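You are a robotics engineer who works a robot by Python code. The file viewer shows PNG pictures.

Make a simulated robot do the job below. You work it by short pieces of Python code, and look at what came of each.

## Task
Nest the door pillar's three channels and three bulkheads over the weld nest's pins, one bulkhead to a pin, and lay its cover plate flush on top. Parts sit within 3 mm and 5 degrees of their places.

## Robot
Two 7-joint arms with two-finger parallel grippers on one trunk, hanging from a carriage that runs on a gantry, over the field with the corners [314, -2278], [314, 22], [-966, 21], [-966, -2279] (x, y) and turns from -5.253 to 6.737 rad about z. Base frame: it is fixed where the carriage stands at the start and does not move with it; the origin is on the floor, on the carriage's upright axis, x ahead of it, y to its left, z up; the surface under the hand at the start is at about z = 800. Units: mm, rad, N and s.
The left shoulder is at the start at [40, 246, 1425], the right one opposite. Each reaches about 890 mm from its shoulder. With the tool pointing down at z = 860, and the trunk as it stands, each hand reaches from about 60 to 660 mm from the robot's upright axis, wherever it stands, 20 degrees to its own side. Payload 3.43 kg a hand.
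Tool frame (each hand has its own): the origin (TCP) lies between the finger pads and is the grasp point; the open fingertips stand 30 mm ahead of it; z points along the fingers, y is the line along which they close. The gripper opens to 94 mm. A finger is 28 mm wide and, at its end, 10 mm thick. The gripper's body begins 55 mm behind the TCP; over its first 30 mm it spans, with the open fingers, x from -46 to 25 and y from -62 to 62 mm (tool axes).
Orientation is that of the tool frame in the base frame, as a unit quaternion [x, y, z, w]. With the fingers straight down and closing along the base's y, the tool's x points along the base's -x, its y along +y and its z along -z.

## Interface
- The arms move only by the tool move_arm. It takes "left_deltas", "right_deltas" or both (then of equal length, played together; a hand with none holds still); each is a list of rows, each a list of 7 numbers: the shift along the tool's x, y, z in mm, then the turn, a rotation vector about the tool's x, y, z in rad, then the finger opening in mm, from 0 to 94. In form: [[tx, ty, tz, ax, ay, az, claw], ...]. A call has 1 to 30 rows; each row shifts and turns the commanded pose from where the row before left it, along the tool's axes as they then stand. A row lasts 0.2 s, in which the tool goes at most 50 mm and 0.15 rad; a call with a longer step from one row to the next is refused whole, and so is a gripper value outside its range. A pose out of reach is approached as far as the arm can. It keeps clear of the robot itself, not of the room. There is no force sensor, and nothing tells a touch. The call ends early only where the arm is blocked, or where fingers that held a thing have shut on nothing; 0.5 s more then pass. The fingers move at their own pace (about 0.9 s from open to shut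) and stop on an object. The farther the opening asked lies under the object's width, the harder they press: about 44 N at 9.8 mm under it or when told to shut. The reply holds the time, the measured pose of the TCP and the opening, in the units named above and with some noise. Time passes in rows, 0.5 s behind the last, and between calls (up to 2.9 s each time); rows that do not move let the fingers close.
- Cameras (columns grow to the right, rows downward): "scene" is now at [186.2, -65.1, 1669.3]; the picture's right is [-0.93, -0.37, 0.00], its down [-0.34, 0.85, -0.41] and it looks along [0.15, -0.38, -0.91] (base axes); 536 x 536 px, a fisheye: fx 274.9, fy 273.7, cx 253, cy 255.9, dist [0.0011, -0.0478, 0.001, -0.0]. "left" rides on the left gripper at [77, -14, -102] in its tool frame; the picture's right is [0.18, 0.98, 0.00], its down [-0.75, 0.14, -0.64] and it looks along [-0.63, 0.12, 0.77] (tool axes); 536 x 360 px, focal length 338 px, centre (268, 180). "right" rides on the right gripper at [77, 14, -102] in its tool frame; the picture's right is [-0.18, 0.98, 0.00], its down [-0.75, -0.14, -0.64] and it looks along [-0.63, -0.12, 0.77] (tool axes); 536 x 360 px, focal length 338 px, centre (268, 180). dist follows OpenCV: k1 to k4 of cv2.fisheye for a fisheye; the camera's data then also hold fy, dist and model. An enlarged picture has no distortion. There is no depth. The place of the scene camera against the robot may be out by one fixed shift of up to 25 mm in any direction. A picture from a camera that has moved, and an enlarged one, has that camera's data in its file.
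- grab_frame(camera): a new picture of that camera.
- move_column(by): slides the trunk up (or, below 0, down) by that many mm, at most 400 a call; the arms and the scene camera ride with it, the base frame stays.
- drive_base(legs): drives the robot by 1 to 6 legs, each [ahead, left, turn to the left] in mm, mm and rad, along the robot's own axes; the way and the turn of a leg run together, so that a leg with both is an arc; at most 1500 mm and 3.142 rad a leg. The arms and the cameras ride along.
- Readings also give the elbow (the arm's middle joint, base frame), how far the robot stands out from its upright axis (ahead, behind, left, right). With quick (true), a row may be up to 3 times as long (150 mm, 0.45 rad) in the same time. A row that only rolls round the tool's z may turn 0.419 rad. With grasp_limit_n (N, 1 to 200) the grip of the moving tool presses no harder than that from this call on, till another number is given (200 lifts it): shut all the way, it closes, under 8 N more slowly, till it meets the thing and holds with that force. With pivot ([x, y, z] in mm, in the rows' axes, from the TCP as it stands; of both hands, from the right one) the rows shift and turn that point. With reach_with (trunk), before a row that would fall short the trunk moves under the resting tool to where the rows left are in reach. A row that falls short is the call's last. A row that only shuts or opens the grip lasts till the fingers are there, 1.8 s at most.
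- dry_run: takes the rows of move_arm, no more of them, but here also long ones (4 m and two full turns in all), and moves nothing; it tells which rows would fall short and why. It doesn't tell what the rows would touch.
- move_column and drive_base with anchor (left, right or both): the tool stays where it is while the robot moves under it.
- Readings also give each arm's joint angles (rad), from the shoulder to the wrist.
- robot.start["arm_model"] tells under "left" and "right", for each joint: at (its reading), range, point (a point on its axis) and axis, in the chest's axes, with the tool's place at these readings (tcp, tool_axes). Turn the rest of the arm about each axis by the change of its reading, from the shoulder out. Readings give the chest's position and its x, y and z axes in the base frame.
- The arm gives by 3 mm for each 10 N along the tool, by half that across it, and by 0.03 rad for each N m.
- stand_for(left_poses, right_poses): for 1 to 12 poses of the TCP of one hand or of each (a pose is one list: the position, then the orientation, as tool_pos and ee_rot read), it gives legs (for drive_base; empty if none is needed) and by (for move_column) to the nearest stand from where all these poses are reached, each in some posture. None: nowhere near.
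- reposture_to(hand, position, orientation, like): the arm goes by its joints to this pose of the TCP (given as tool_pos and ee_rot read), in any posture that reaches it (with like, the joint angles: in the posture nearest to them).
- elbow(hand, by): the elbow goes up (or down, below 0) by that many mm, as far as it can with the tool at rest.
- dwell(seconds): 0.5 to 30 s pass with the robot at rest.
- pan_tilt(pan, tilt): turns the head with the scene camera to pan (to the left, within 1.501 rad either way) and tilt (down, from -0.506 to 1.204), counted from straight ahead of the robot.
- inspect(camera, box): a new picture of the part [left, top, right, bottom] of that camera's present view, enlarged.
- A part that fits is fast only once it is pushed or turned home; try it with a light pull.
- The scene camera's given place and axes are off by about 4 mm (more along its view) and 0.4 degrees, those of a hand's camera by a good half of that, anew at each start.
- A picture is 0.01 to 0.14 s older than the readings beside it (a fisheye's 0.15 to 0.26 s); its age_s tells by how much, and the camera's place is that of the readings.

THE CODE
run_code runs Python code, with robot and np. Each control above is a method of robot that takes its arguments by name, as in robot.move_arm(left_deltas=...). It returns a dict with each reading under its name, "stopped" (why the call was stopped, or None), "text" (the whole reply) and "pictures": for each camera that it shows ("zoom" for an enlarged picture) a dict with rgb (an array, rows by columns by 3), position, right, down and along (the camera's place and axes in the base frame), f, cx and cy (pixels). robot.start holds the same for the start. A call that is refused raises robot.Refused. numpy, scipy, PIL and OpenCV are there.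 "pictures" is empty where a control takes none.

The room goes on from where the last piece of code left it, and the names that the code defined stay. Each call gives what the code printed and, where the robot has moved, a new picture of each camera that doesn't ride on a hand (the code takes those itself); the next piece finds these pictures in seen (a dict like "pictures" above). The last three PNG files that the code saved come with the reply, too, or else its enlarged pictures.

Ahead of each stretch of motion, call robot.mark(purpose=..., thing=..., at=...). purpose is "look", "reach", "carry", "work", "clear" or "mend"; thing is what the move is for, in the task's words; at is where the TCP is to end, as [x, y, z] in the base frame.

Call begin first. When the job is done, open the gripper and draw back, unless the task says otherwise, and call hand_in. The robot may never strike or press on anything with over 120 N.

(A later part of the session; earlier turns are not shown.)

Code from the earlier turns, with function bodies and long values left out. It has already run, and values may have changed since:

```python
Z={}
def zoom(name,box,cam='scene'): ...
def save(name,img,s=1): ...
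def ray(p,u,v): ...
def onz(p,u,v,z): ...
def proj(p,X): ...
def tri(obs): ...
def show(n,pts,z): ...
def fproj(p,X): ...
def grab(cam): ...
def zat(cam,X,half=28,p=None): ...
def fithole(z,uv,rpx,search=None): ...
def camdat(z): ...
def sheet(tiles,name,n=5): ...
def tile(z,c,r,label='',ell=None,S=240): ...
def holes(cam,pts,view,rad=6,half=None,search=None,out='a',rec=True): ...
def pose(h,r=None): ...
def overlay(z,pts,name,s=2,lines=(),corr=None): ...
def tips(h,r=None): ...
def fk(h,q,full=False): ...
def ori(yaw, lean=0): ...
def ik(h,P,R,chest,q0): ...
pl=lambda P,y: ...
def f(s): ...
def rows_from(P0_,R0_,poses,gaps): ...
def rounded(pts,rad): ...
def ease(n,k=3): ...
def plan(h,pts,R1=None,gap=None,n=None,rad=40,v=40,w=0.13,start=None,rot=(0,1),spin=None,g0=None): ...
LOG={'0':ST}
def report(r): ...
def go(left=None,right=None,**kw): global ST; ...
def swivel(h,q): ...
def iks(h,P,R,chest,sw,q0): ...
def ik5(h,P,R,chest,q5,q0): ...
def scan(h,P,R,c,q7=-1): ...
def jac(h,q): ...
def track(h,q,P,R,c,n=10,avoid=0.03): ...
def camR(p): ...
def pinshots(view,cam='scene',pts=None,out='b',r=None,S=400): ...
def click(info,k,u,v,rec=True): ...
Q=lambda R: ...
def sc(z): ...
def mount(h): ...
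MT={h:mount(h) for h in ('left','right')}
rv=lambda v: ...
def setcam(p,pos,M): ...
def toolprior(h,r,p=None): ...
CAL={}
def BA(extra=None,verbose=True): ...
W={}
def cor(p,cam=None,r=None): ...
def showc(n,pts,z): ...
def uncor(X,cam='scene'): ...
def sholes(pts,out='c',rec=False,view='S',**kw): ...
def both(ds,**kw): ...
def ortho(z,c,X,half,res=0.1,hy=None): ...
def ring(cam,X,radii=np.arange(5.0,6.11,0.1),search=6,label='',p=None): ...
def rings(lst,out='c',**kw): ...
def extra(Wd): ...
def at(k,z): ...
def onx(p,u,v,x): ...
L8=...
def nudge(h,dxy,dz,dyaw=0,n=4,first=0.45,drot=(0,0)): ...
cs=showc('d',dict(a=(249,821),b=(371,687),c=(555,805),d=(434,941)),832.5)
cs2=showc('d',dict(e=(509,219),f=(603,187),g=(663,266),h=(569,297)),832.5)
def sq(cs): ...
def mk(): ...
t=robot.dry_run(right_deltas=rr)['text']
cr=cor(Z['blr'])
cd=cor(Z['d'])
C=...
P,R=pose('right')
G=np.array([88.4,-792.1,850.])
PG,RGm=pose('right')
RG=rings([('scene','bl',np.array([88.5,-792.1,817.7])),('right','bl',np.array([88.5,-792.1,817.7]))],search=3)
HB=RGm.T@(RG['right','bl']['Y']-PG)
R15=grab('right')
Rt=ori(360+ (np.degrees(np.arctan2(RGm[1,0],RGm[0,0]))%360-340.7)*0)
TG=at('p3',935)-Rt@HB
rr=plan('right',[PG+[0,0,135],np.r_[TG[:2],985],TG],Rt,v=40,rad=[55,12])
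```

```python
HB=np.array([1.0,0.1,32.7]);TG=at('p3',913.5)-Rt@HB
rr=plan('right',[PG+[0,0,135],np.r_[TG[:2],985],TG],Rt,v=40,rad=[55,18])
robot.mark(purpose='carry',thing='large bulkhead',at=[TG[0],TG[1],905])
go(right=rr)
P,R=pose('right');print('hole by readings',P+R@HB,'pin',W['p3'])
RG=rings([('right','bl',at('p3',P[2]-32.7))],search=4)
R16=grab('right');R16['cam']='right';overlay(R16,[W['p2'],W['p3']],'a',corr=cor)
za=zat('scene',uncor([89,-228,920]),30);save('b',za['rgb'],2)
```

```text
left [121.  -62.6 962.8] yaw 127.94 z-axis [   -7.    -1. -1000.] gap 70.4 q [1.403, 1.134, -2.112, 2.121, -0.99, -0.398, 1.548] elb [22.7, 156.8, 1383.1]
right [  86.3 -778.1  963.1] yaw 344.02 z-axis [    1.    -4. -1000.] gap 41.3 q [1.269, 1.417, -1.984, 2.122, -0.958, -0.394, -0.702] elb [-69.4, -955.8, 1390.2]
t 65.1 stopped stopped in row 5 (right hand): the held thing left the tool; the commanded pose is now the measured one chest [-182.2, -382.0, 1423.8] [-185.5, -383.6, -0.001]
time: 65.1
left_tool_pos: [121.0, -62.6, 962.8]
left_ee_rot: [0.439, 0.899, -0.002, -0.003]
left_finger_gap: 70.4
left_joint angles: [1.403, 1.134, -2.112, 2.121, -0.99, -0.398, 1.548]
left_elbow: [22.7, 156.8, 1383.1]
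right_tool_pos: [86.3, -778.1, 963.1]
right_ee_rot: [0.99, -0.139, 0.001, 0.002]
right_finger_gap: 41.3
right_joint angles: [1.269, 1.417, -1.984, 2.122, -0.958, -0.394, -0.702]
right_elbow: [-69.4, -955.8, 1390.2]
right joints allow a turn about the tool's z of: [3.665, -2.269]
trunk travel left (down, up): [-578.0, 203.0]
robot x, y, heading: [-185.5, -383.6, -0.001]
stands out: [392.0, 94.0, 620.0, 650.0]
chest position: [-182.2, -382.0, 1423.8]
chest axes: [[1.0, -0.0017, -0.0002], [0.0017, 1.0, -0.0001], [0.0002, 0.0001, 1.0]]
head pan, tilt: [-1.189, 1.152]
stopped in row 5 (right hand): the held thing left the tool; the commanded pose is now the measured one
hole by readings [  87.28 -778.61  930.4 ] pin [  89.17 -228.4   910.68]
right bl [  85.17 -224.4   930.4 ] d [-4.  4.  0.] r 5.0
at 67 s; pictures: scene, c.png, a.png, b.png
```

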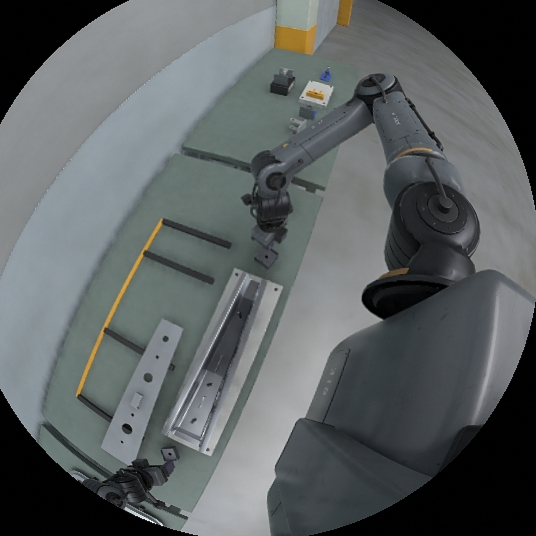

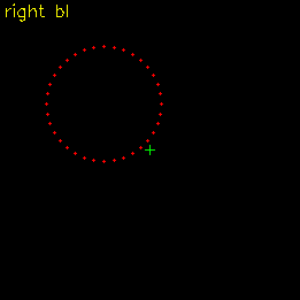

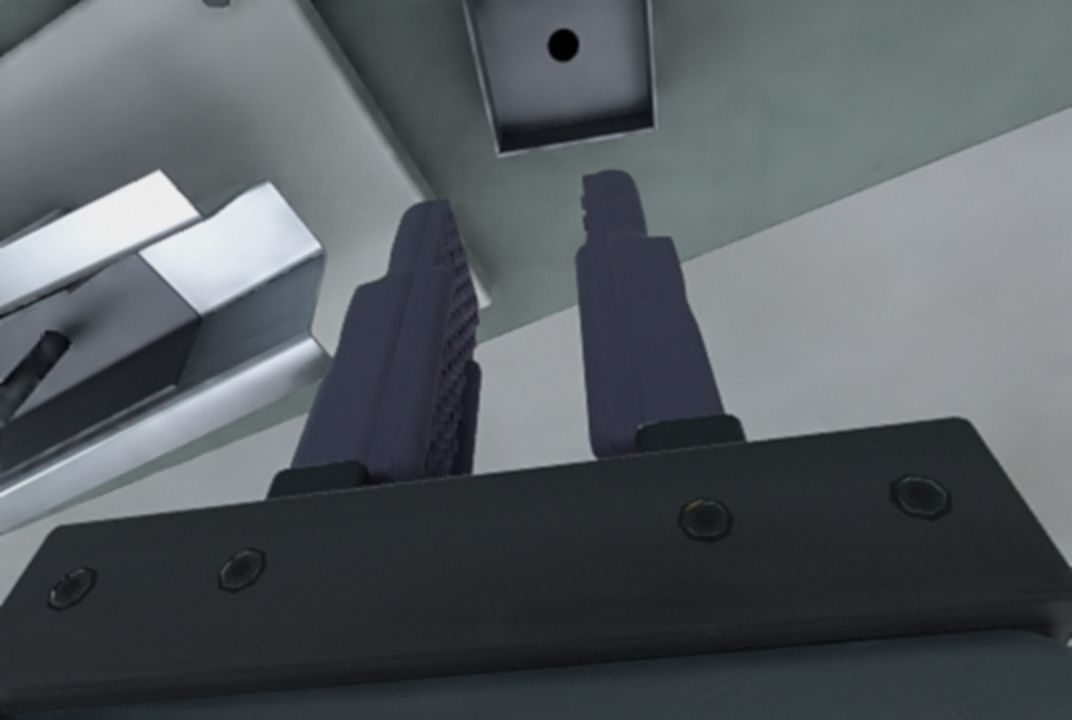

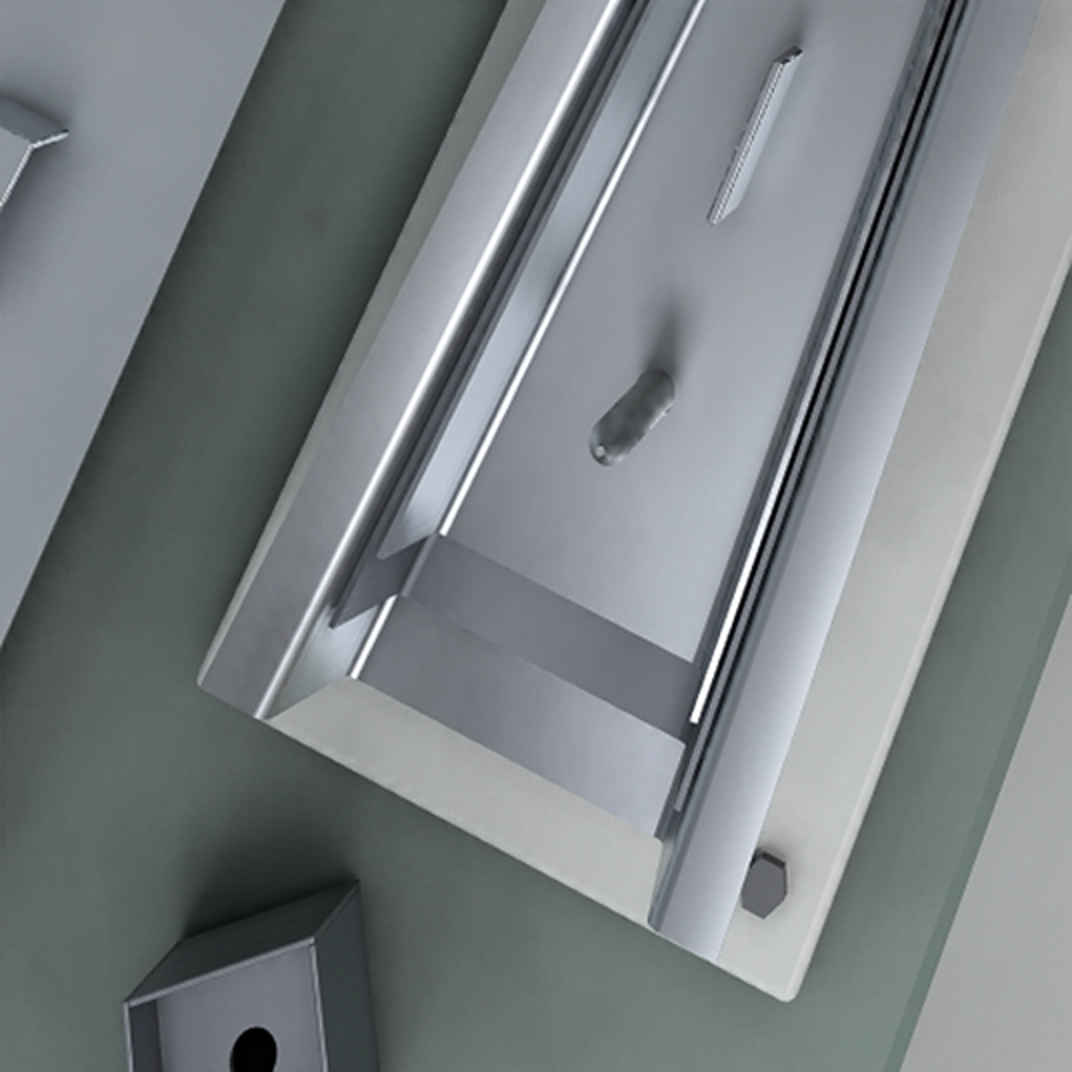

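```python
c16=cor(R16);X=onz(c16,563/2,45/2,817.7);print(X)
print(onz(c16,497/2,157/2,833.4),onz(c16,658/2,129/2,833.4))
RG=rings([('scene','bl',X),('right','bl',X)],search=3);print(tri([r['obs'] for r in RG.values()]))
za=zat('scene',uncor(X),22);Z['bl2']=za;save('a',za['rgb'],2)
save('b',zat('right',pose('right')[0]+[0,0,-10],80)['rgb'],2)
```

```text
[  90.27 -793.12  817.7 ]
[  70.81 -757.54  833.4 ] [  54.79 -812.4   833.4 ]
scene bl [  90.47 -793.02  817.7 ] d [0.2 0.1 0. ] r 5.6
right bl [  90.27 -793.12  817.7 ] d [0. 0. 0.] r 5.6
(array([  90.37, -793.06,  817.77]), array([0.11, 0.11]))
at 67 s; pictures: c.png, a.png, b.png
```

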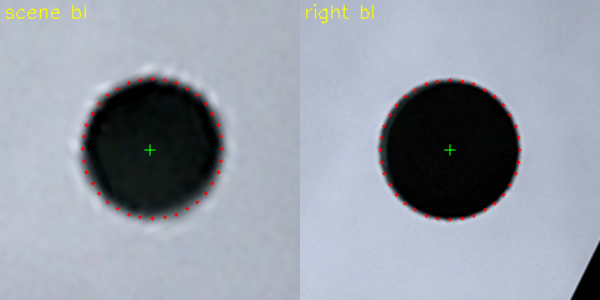

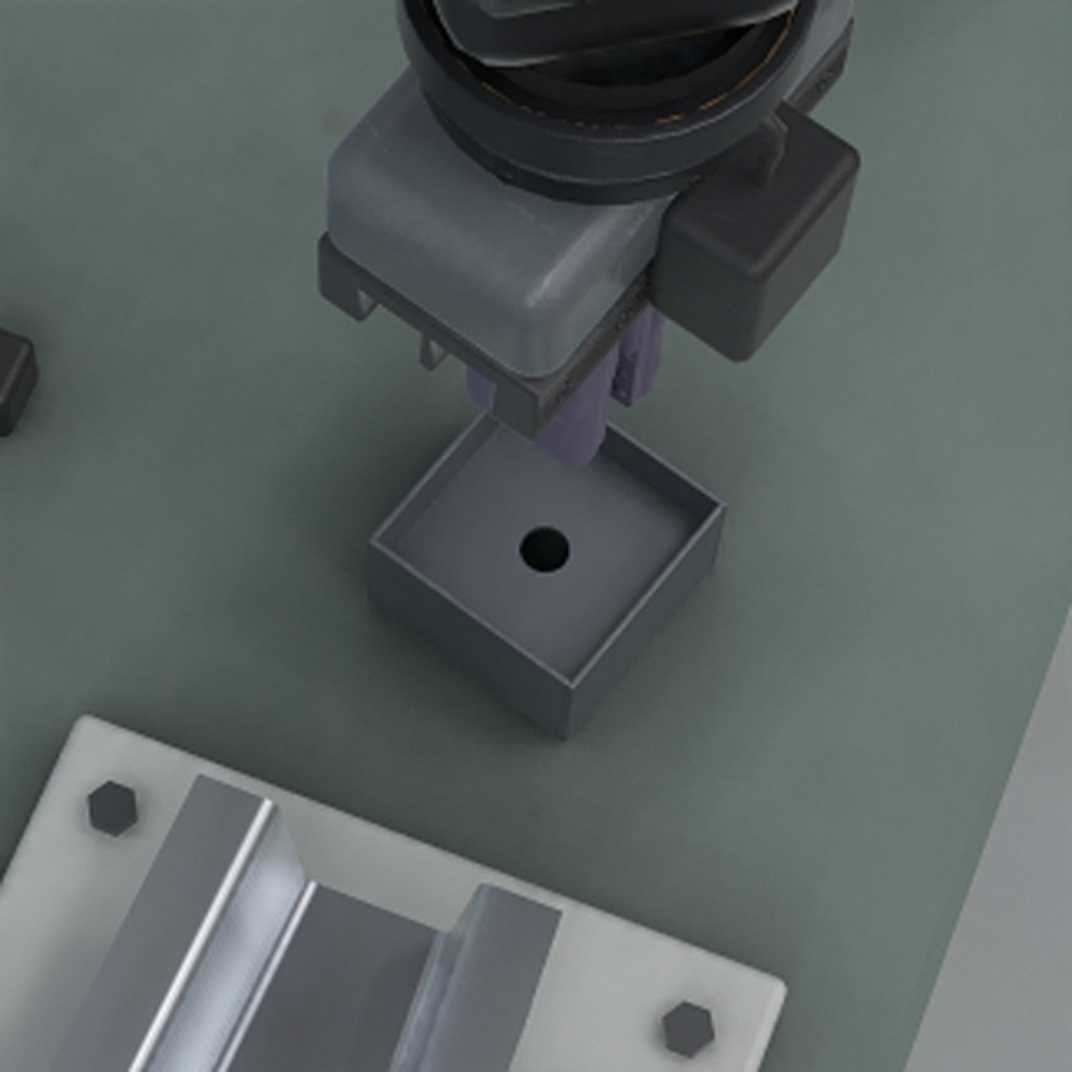

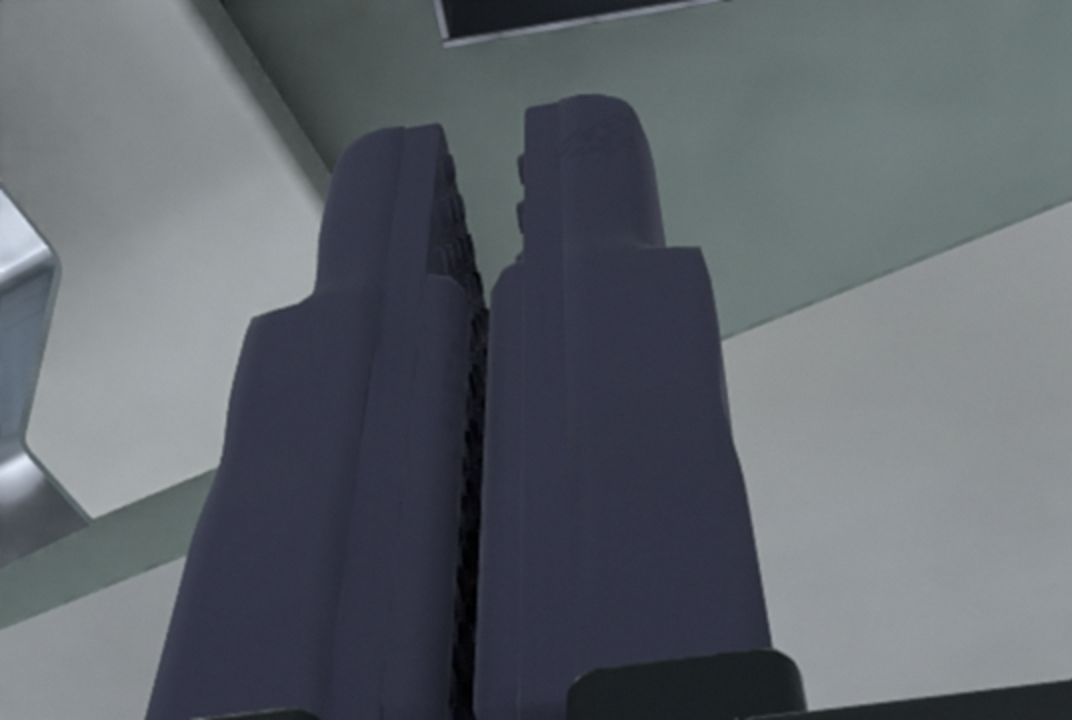

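```python
c2_=cor(Z['bl2']);cc=[onz(c2_,u/2,v/2,833.4) for u,v in ((369,540),(571,688),(728,506))];print(np.degrees(np.arctan2(*(cc[0]-cc[1])[1::-1])),np.degrees(np.arctan2(*(cc[1]-cc[2])[1::-1])))
G=np.array([90.4,-793.1,837.5])
robot.mark(purpose='mend',thing='large bulkhead',at=G.tolist())
go(right=plan('right',[G+[0,0,60],G],ori(343.7),74,n=11,rad=25,rot=(0,0.5)),grasp_limit_n=200)
save('b',grab('right')['rgb'],2)
go(right=[[0,0,0,0,0,0,0]])
PG,RGm=pose('right')
RG=rings([('right','bl',np.array([90.4,-793.1,817.7]))],search=3)
HB=RGm.T@(RG['right','bl']['Y']-PG);print(HB)
R15=grab('right');save('a',R15['rgb'],2)
```

```text
-16.70674710110422 72.42704963326685
left [121.1 -62.4 962.8] yaw 127.94 z-axis [   -7.    -1. -1000.] gap 70.4 q [1.403, 1.136, -2.112, 2.122, -0.991, -0.396, 1.548] elb [22.7, 156.8, 1383.1]
right [  90.2 -793.5  837.7] yaw 343.90 z-axis [   -1.    -6. -1000.] gap 73.6 q [1.047, 1.18, -2.091, 1.759, -0.592, -0.353, -0.843] elb [-15.8, -930.5, 1334.8]
t 70.0 stopped None chest [-181.8, -381.8, 1424.8] [-185.5, -383.6, -0.001]
left [121.2 -62.4 962.9] yaw 127.94 z-axis [   -7.    -1. -1000.] gap 70.4 q [1.403, 1.134, -2.112, 2.122, -0.991, -0.396, 1.548] elb [22.7, 156.8, 1383.1]
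right [  90.3 -793.8  837.9] yaw 343.56 z-axis [   -0.    -2. -1000.] gap 57.4 q [1.045, 1.182, -2.087, 1.758, -0.592, -0.349, -0.84] elb [-18.7, -929.5, 1334.6]
t 71.3 stopped None chest [-181.8, -381.8, 1424.8] [-185.5, -383.6, -0.001]
right bl [  90.8 -794.6  817.7] d [ 0.4 -1.5  0. ] r 5.6
[ 0.7   0.59 20.2 ]
at 71 s; pictures: scene, b.png, c.png, a.png
```

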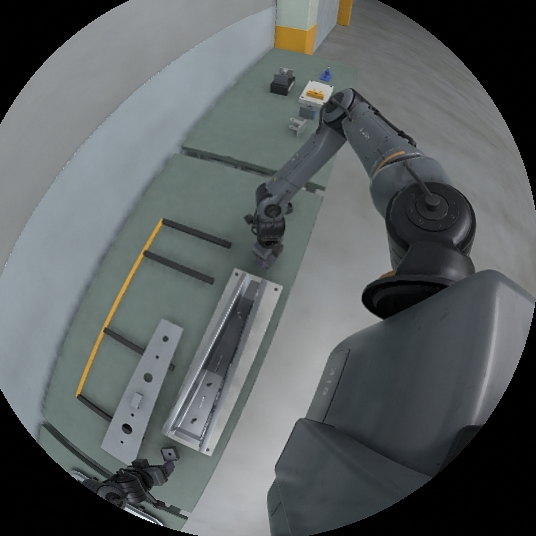

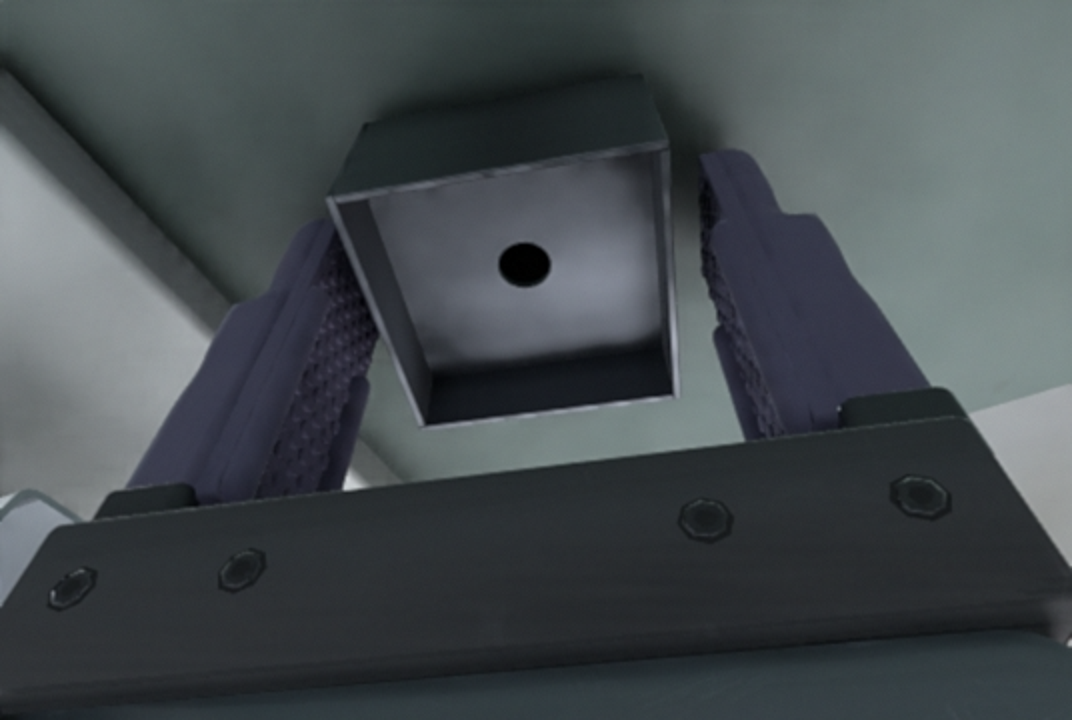

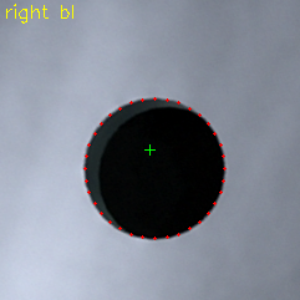

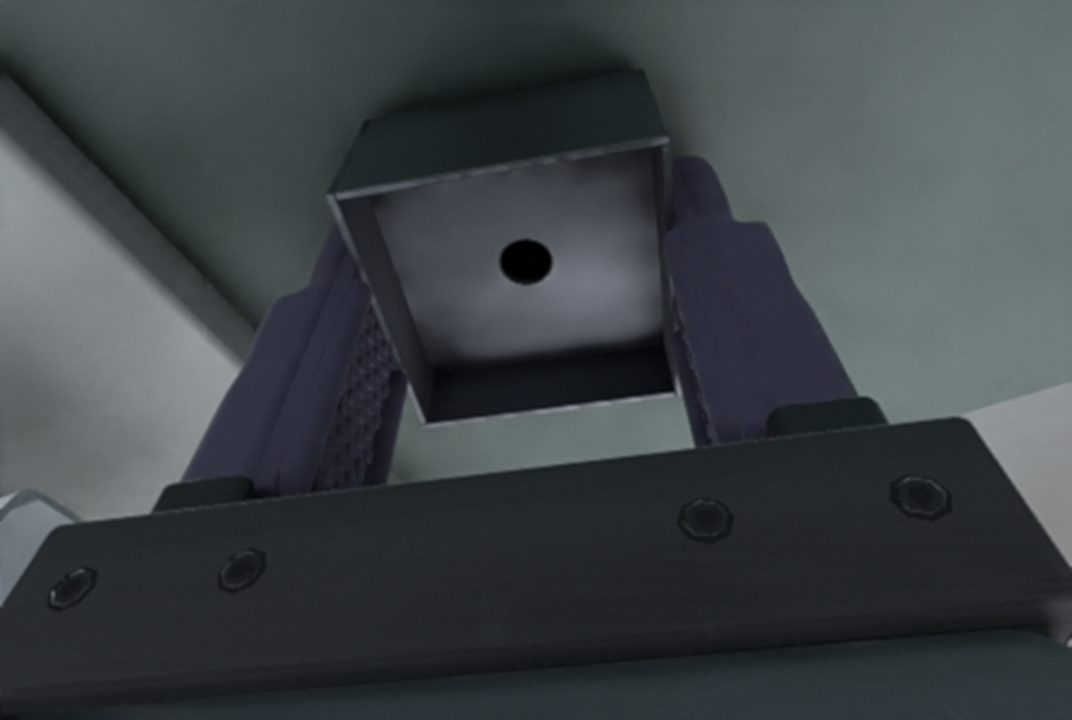

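```python
robot.mark(purpose='carry',thing='large bulkhead',at=[88.7,-228.3,892])
go(right=plan('right',[PG+[0,0,35]],n=5))
def diff(a,b,name='a'): save(name,np.hstack([a['rgb'],np.clip(128+2*(a['rgb'].astype(int)-b['rgb']),0,255).astype(np.uint8)]))
diff(grab('right'),R15)
P,R=pose('right');RG=rings([('right','bl',P+R@HB)],search=3);print(R.T@(RG['right','bl']['Y']-P))
```

```text
left [121.2 -62.4 962.9] yaw 127.94 z-axis [   -7.    -1. -1000.] gap 70.4 q [1.403, 1.136, -2.112, 2.122, -0.991, -0.396, 1.548] elb [22.7, 156.8, 1383.1]
right [  91.  -793.8  873.8] yaw 343.56 z-axis [   -0.    -2. -1000.] gap 57.4 q [1.103, 1.262, -2.058, 1.861, -0.684, -0.368, -0.826] elb [-34.7, -942.5, 1353.4]
t 72.6 stopped None chest [-181.8, -381.8, 1424.8] [-185.5, -383.6, -0.001]
right bl [  92.3 -795.5  853.6] d [ 0.8 -0.9  0. ] r 5.7
[ 1.72  1.22 20.2 ]
at 73 s; pictures: scene, a.png, c.png
```

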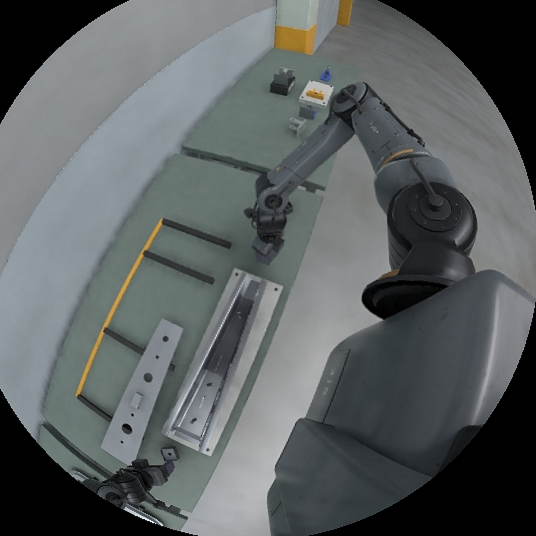

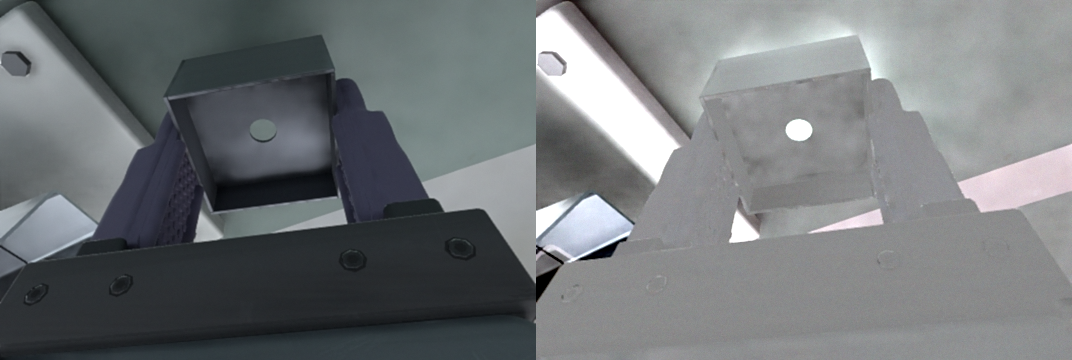

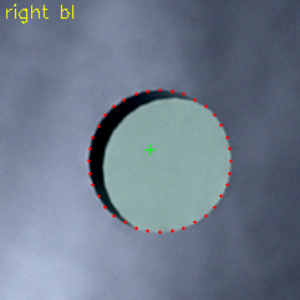

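```python
def toolcam(h,p): return setcam(p,MT[h][0]+CAL[h][0],MT[h][1]@CAL[h][1])
def intool(h,r,zt): return onz(toolcam(h,r['z']),r['obs'][1],r['obs'][2],zt)
HB=intool('right',RG['right','bl'],20.2);print(HB)
Rt=ori(360);TG=at('p3',913.5)-Rt@HB;P,R=pose('right')
rr=plan('right',[np.r_[P[:2],972],np.r_[TG[:2],972],TG],Rt,v=34,rad=[50,18])
t=robot.dry_run(right_deltas=rr+[[0,0,20,0,0,0,0]]*2)['text'];print(t,len(rr))
if t.startswith('every'):
    go(right=rr)
    P,R=pose('right');print('hole by readings',P+R@HB,'pin',W['p3'])
    RG=rings([('right','bl',at('p3',P[2]-HB[2]))],search=4)
    R16=grab('right');R16['cam']='right';overlay(R16,[W['p2'],W['p3']],'a',corr=cor)
    za=zat('scene',uncor([89,-228,920]),30);save('b',za['rgb'],2)
```

```text
[ 1.4   0.15 20.2 ]
every row is in reach 23
left [121.2 -62.4 962.8] yaw 127.94 z-axis [   -7.    -1. -1000.] gap 70.4 q [1.401, 1.134, -2.112, 2.119, -0.988, -0.398, 1.546] elb [20.0, 159.0, 1381.6]
right [  86.7 -227.3  935.4] yaw 359.77 z-axis [    0.    -0. -1000.] gap 57.2 q [1.21, -0.342, -1.993, 1.356, -1.211, -0.271, 0.154] elb [142.8, -489.6, 1305.8]
t 77.7 stopped None chest [-182.5, -382.7, 1425.9] [-185.5, -383.6, -0.001]
hole by readings [  88.1  -227.46  915.2 ] pin [  89.17 -228.4   910.68]
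right bl [  87.57 -228.    915.2 ] d [-1.6  0.4  0. ] r 5.7
at 78 s; pictures: scene, c.png, a.png, b.png
```

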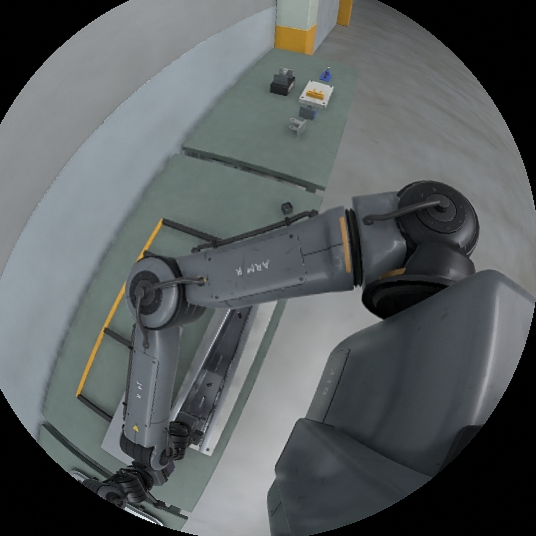

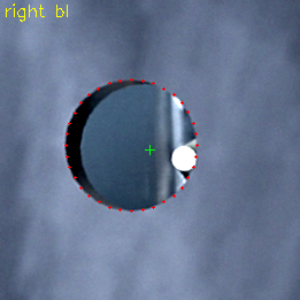

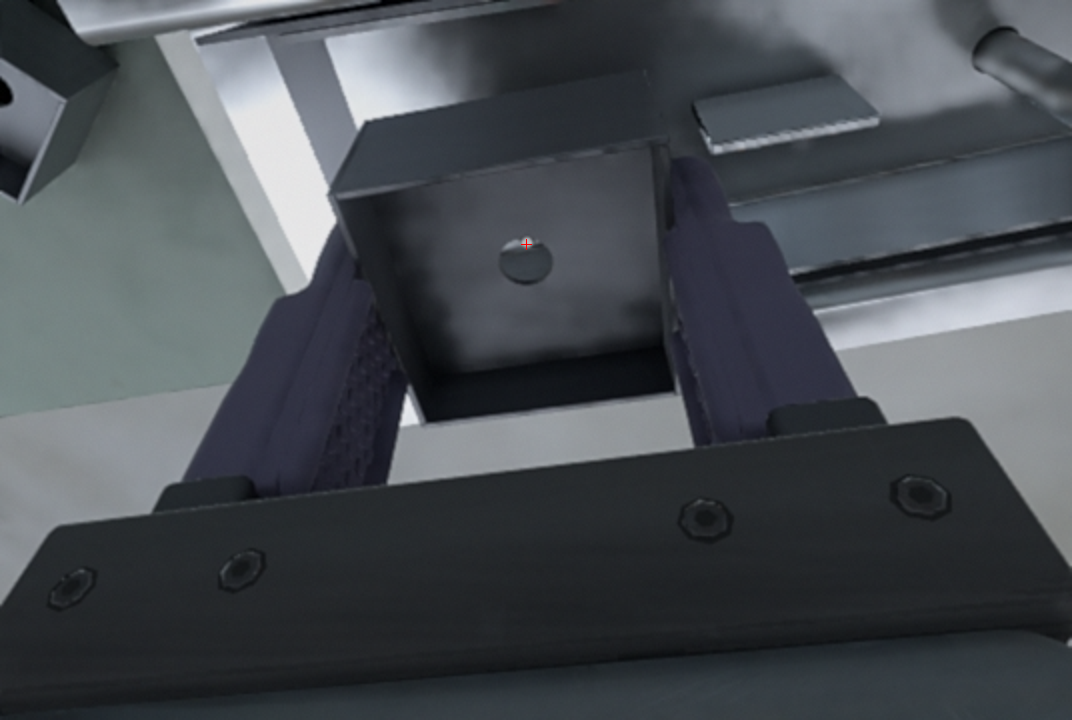

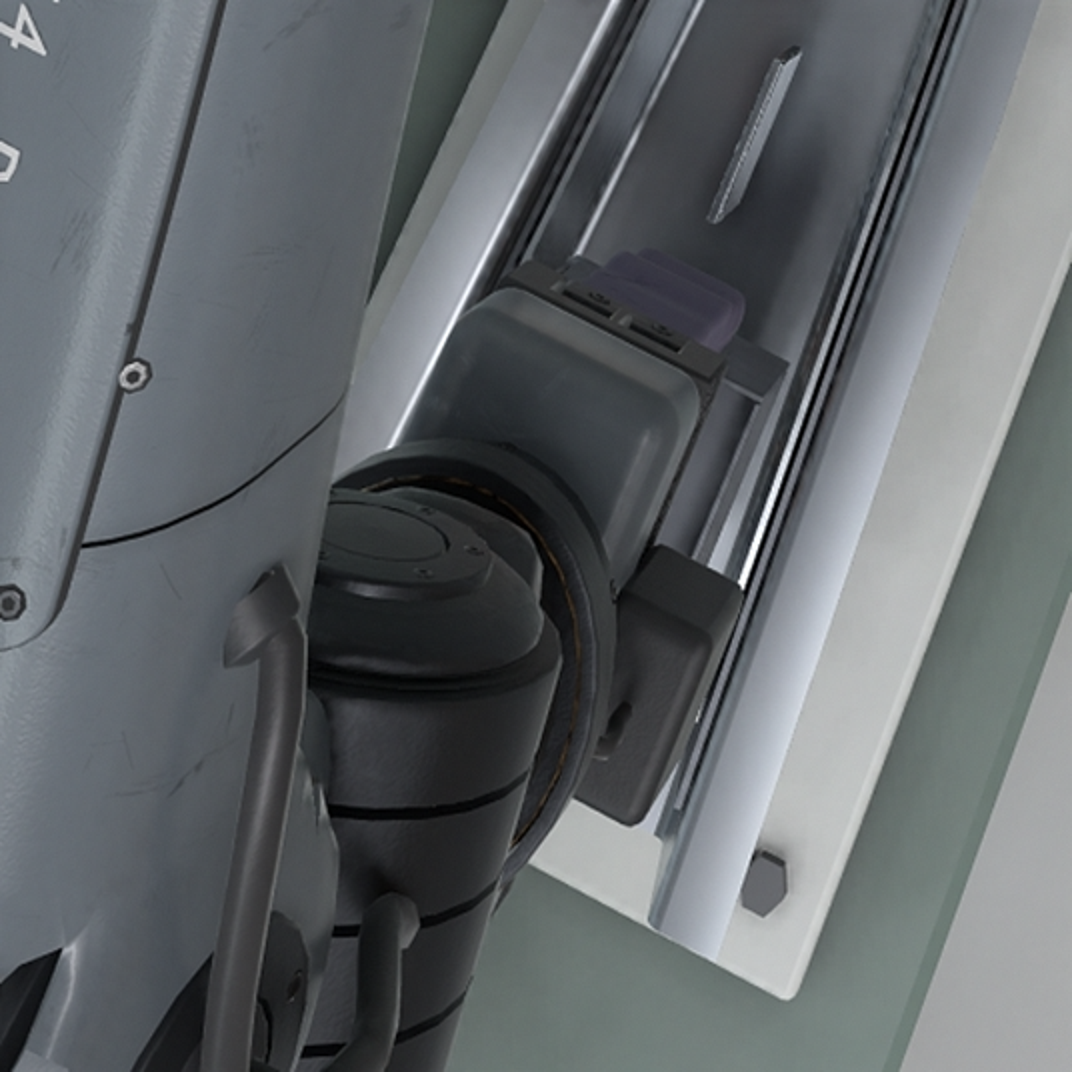

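```python
go(right=nudge('right',[1.2,-0.4],892.0-935.4,0.002,n=9,first=0.1))
R17=grab('right');diff(R17,R15);save('b',R17['rgb'],2)
```

```text
left [120.1 -63.2 964.4] yaw 127.94 z-axis [   -7.    -1. -1000.] gap 70.4 q [1.401, 1.134, -2.112, 2.119, -0.988, -0.398, 1.546] elb [20.1, 163.5, 1378.4]
right [  88.4 -228.4  893.8] yaw 0.46 z-axis [    0.    -2. -1000.] gap 57.2 q [1.1, -0.344, -2.014, 1.229, -1.168, -0.325, 0.028] elb [125.3, -484.9, 1272.5]
t 79.7 stopped None chest [-182.2, -382.7, 1425.9] [-185.5, -383.6, -0.001]
at 80 s; pictures: scene, a.png, b.png
```

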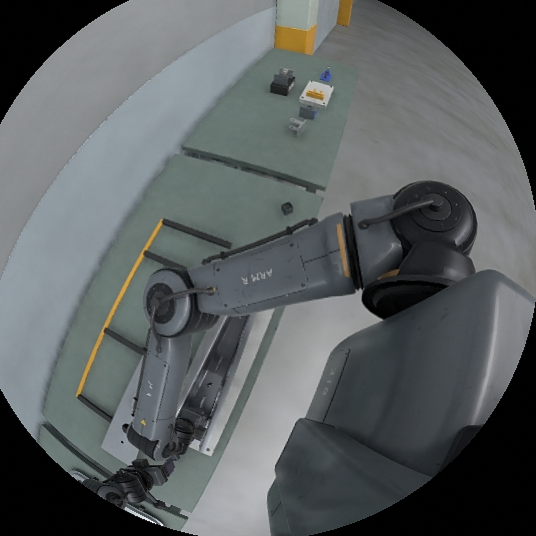

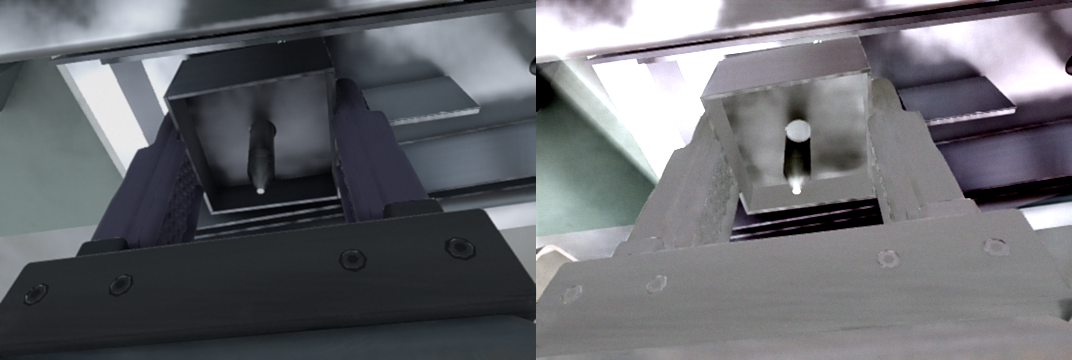

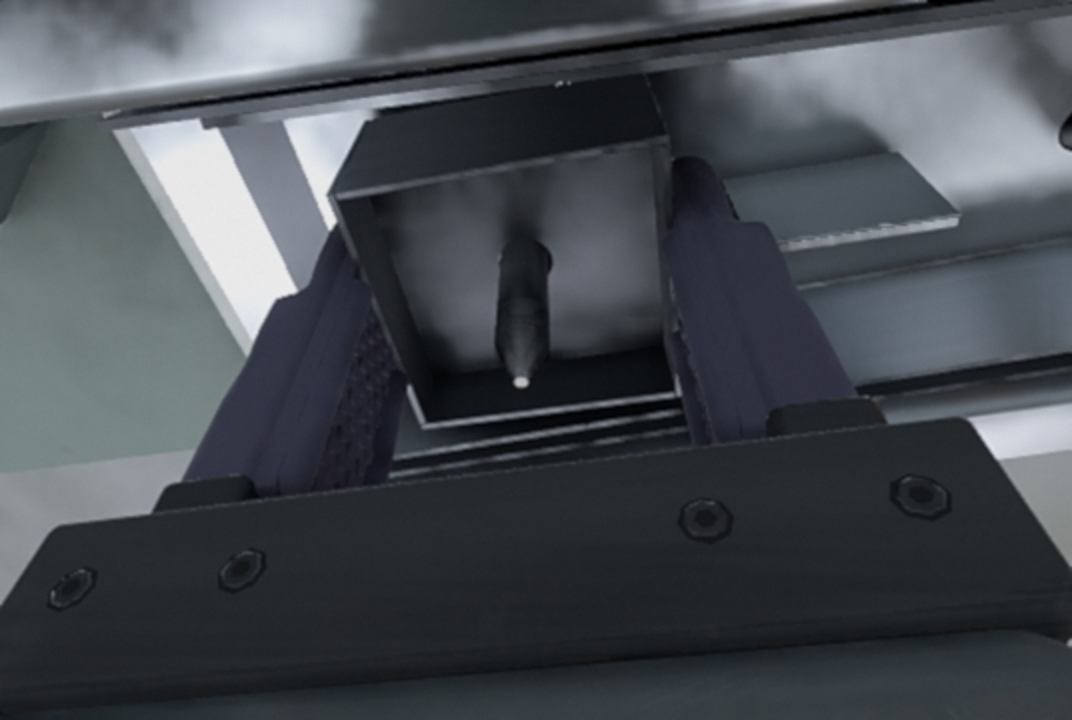

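```python
tipz=onx(toolcam('right',R17),521/2,382/2,1.4);print('tip in tool',tipz,'-> TCP z',910.8+tipz[2])
c8=cor(L8,'left',LOG['8']);sq([onz(c8,u/2,v/2,833.4) for u,v in ((486,19),(626,45),(592,175),(470,155))]);sq(showc('i',dict(a=(327,565),b=(556,495),c=(629,750),d=(397,823)),833.4))
GS=np.array([88.6,-1004.8,837.5]);GM=np.array([120.8,-62.6,837.5])
def mk():
    P,R=pose('right')
    rr=plan('right',[P+[0,0,80],GS+[0,0,125],GS+[0,0,60]],ori(314.6),52,v=42,rad=[22,45],rot=(0.12,0.95))
    for r_ in rr[:4]: r_[6]=62.5
    rl=plan('left',[GM],ori(127.7),66,n=10);rl=[[0,0,0,0,0,0,70]]*(len(rr)-10)+rl
    return rl,rr
rl,rr=mk();t=robot.dry_run(left_deltas=rl,right_deltas=rr)['text'];print(t,len(rr))
if t.startswith('every') and abs(910.8+tipz[2]-892.5)<2:
    robot.mark(purpose='clear',thing='large bulkhead',at=(pose('right')[0]+[0,0,80]).tolist())
    go(right=[[0,0,0,0,0,0,62.5]])
    diff(grab('right'),R17)
```

```text
tip in tool [  1.4   -0.28 -16.82] -> TCP z 893.9779449881053
centre [120.95 -62.54] sides [45.67 45.45 44.87 45.47] ang [38.84 37.51 38.88 38.52]
i 833.4 {'a': (152.7, -66.4), 'b': (116.5, -94.3), 'c': (88.9, -58.1), 'd': (124.8, -30.4)} mean [120.72 -62.29]
centre [120.72 -62.29] sides [45.64 45.48 45.27 45.53] ang [37.66 37.34 37.72 37.81]
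every row is in reach 24
left [119.8 -62.9 964.3] yaw 127.94 z-axis [   -7.    -1. -1000.] gap 70.4 q [1.401, 1.134, -2.112, 2.121, -0.99, -0.398, 1.546] elb [20.1, 163.5, 1378.4]
right [  87.2 -229.2  891.1] yaw 0.46 z-axis [    0.    -2. -1000.] gap 62.6 q [1.096, -0.346, -2.019, 1.223, -1.162, -0.326, 0.023] elb [124.9, -487.8, 1273.0]
t 80.5 stopped None chest [-182.5, -382.7, 1425.6] [-185.5, -383.6, -0.001]
at 81 s; pictures: scene, a.png
```

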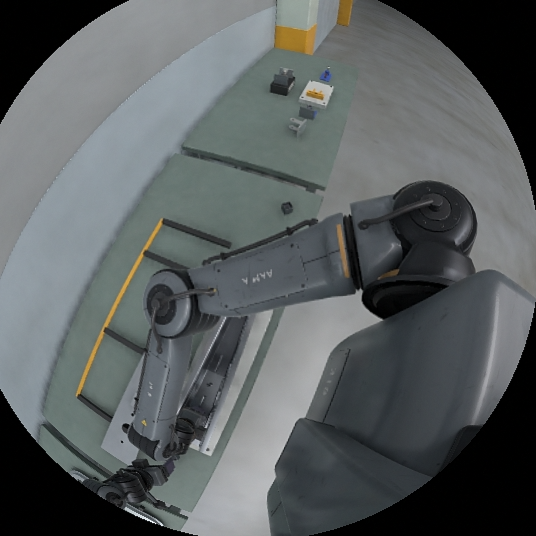

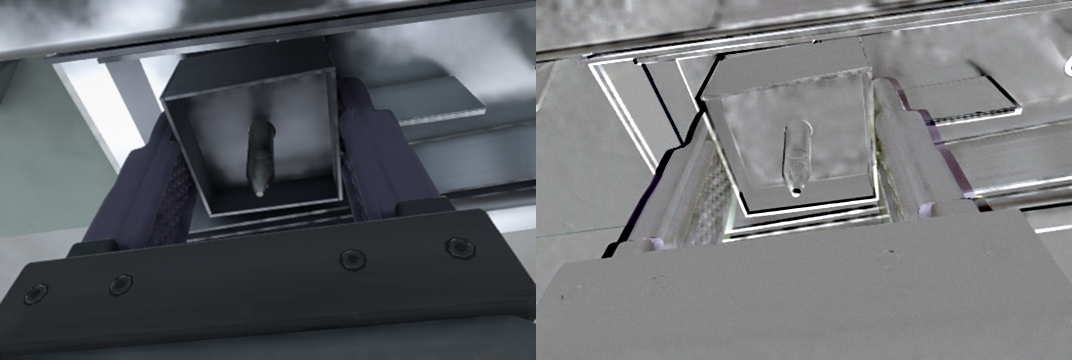

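```python
rl,rr=mk()
robot.mark(purpose='reach',thing='small bulkhead',at=GS.tolist())
go(rl,rr)
zb=zat('right',[88,-1005,825],70);Z['bsr']=zb;save('a',zb['rgb'],2)
L18=grab('left');save('b',L18['rgb'],2)
za=zat('scene',uncor([89,-228,880]),24);Z['blp']=za;save('c',za['rgb'],2)
```

```text
left [121.3 -63.4 837.5] yaw 127.69 z-axis [   -3.    -1. -1000.] gap 66.4 q [1.134, 0.934, -2.164, 1.773, -0.665, -0.415, 1.382] elb [53.3, 121.0, 1312.5]
right [   85.4 -1003.6   893.8] yaw 314.20 z-axis [    6.     4. -1000.] gap 52.1 q [1.183, 1.456, -2.11, 1.443, -0.642, 0.063, -0.742] elb [-86.8, -960.9, 1385.8]
t 85.7 stopped None chest [-181.6, -381.5, 1423.5] [-185.5, -383.6, -0.001]
at 86 s; pictures: scene, a.png, b.png, c.png
```

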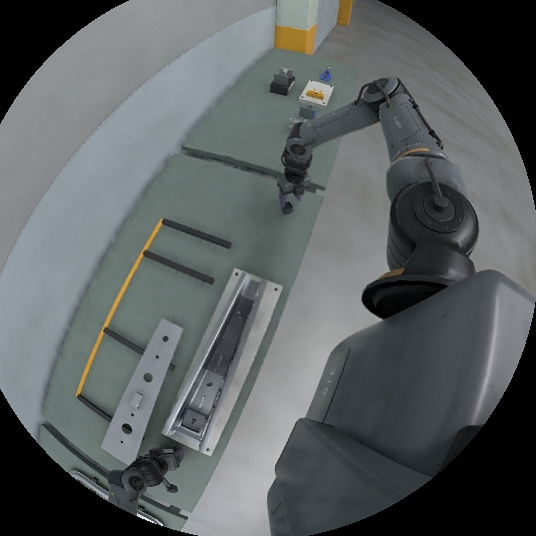

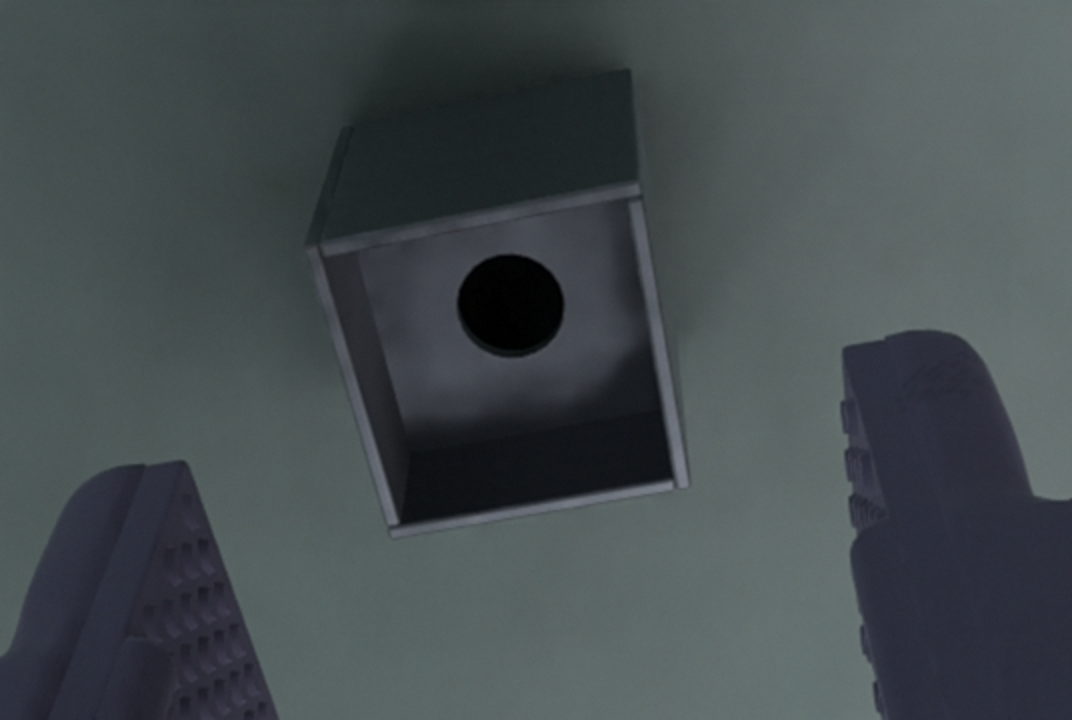

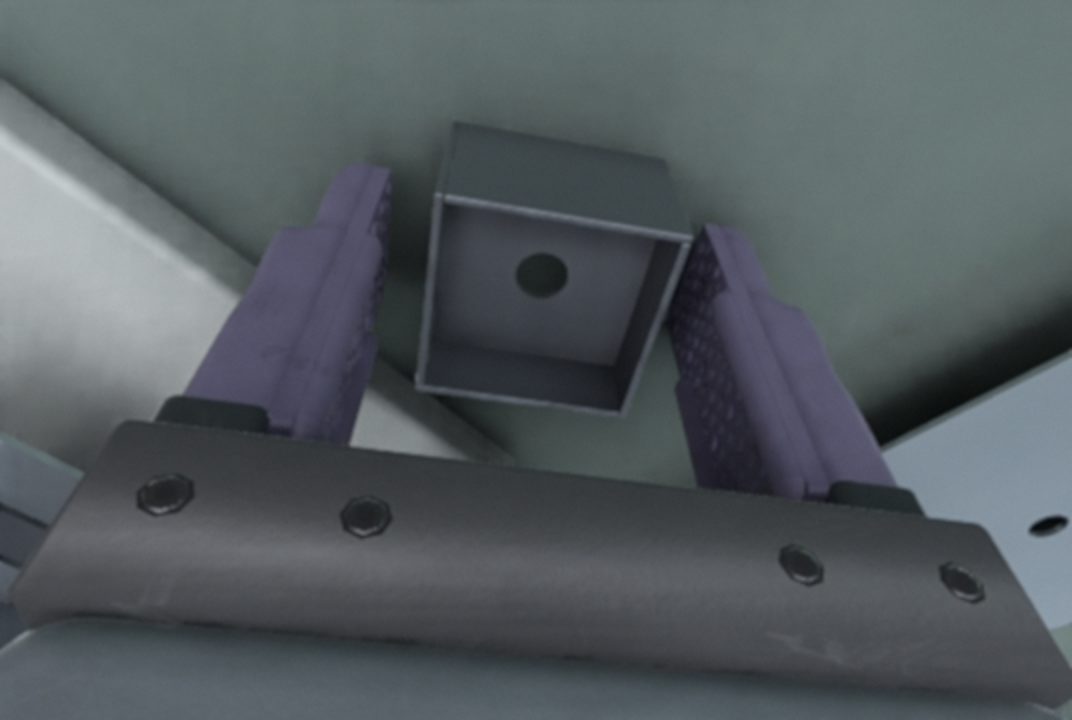

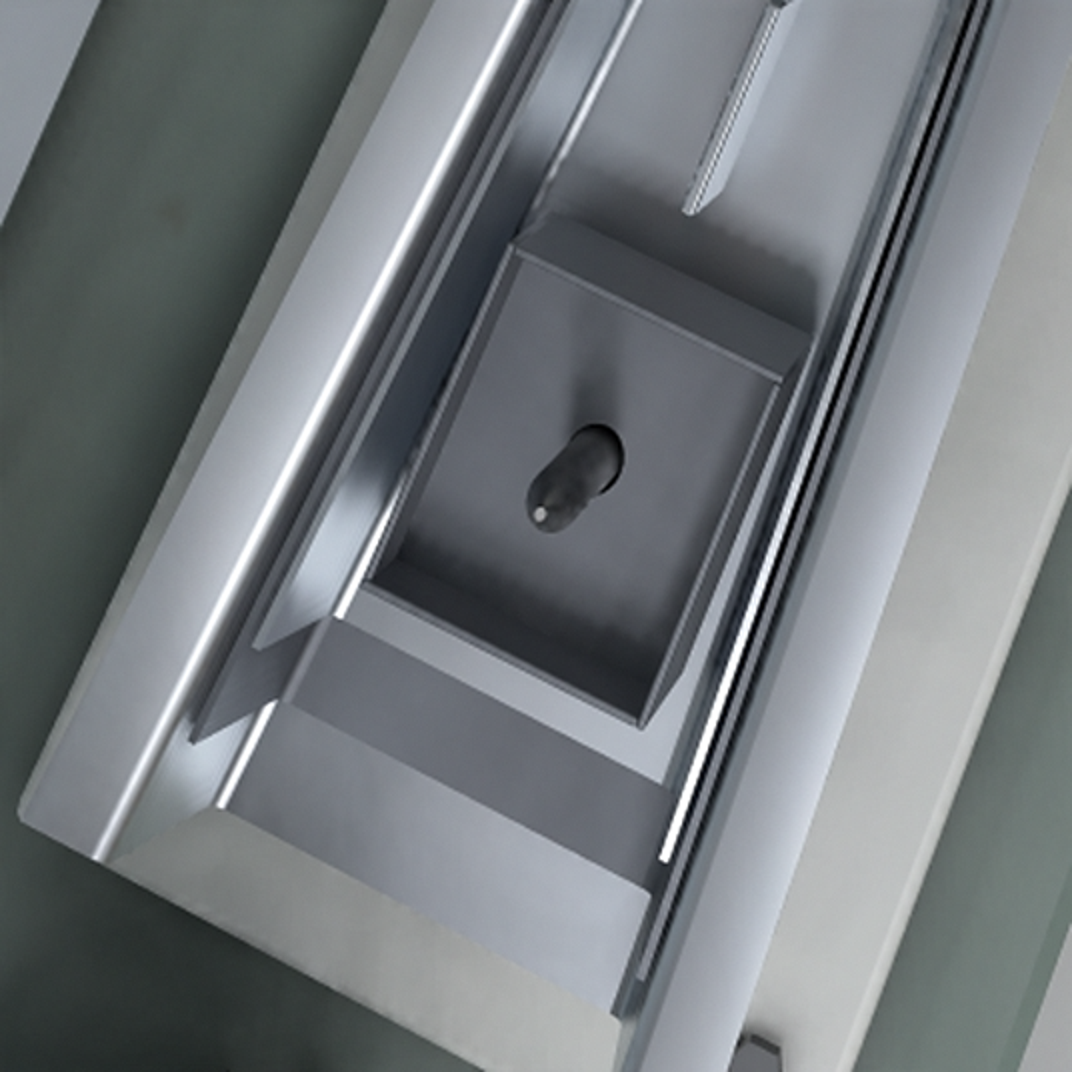

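```python
sq(showc('blp',dict(a=(511,244),b=(785,380),c=(642,729),d=(360,583)),889))
cr=cor(Z['bsr']);cd=cor(Z['d'])
uv=((306,247),(642,181),(690,487),(390,540))
for z in (833.4,835): sq([onz(cr,u/2,v/2,z) for u,v in uv]);print([onz(cr,u/2,v/2,z) for u,v in uv])
C=[tri([(cr,u/2,v/2),(cd,a/2,b/2)]) for (u,v),(a,b) in zip(uv,((509,219),(603,187),(663,266),(569,297)))]
for c_ in C: print(c_)
sq([c_[0] for c_ in C]);print(onz(cr,511/2,305/2,818.5))
robot.mark(purpose='reach',thing='medium bulkhead',at=GM.tolist())
go(left=[[0,0,0,0,0,0,0]],grasp_limit_n=200)
PGl,RGl=pose('left')
RG=rings([('left','bm',np.array([120.8,-62.6,817.7]))],search=3)
HM_=intool('left',RG['left','bm'],PGl[2]-817.7);print(HM_)
L19=grab('left');save('a',L19['rgb'],2)
```

```text
blp 889 {'a': (117.5, -257.5), 'b': (59.9, -257.5), 'c': (60.2, -200.5), 'd': (117.9, -200.5)} mean [  88.88 -229.  ]
centre [  88.88 -229.  ] sides [57.58 57.05 57.76 57.02] ang [ 0.01 89.75 89.98 89.57]
centre [   89.58 -1004.38] sides [31.69 31.43 31.7  31.57] ang [44.97 44.48 45.22 44.47]
[array([  111.82, -1004.42,   833.4 ]), array([   89.4 , -1026.81,   833.4 ]), array([   67.38, -1004.39,   833.4 ]), array([  89.71, -981.89,  833.4 ])]
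centre [   89.94 -1005.03] sides [31.38 31.11 31.38 31.25] ang [44.97 44.48 45.22 44.47]
[array([  111.96, -1005.07,   835.  ]), array([   89.76, -1027.24,   835.  ]), array([   67.96, -1005.04,   835.  ]), array([  90.07, -982.77,  835.  ])]
(array([  111.27, -1004.49,   833.63]), array([0.57, 0.57]))
(array([   89.11, -1026.77,   833.2 ]), array([0.25, 0.25]))
(array([   66.91, -1004.19,   832.9 ]), array([0.27, 0.27]))
(array([  89.13, -982.06,  833.75]), array([0.64, 0.64]))
centre [   89.1  -1004.38] sides [31.42 31.66 31.36 31.51] ang [45.15 44.51 44.89 44.62]
[   89.93 -1004.87   818.5 ]
left [120.4 -62.2 836.8] yaw 127.69 z-axis [   -2.     1. -1000.] gap 49.0 q [1.134, 0.935, -2.164, 1.773, -0.663, -0.415, 1.379] elb [51.9, 125.6, 1313.8]
right [   85.2 -1003.5   894.2] yaw 314.20 z-axis [    4.     5. -1000.] gap 52.1 q [1.183, 1.457, -2.11, 1.447, -0.644, 0.059, -0.744] elb [-88.5, -959.8, 1383.5]
t 87.2 stopped None chest [-181.7, -381.5, 1423.5] [-185.5, -383.6, -0.001]
left bm [120.9 -62.6 817.7] d [0.1 0.  0. ] r 5.7
[ 0.06  0.09 19.1 ]
at 87 s; pictures: scene, c.png, a.png
```

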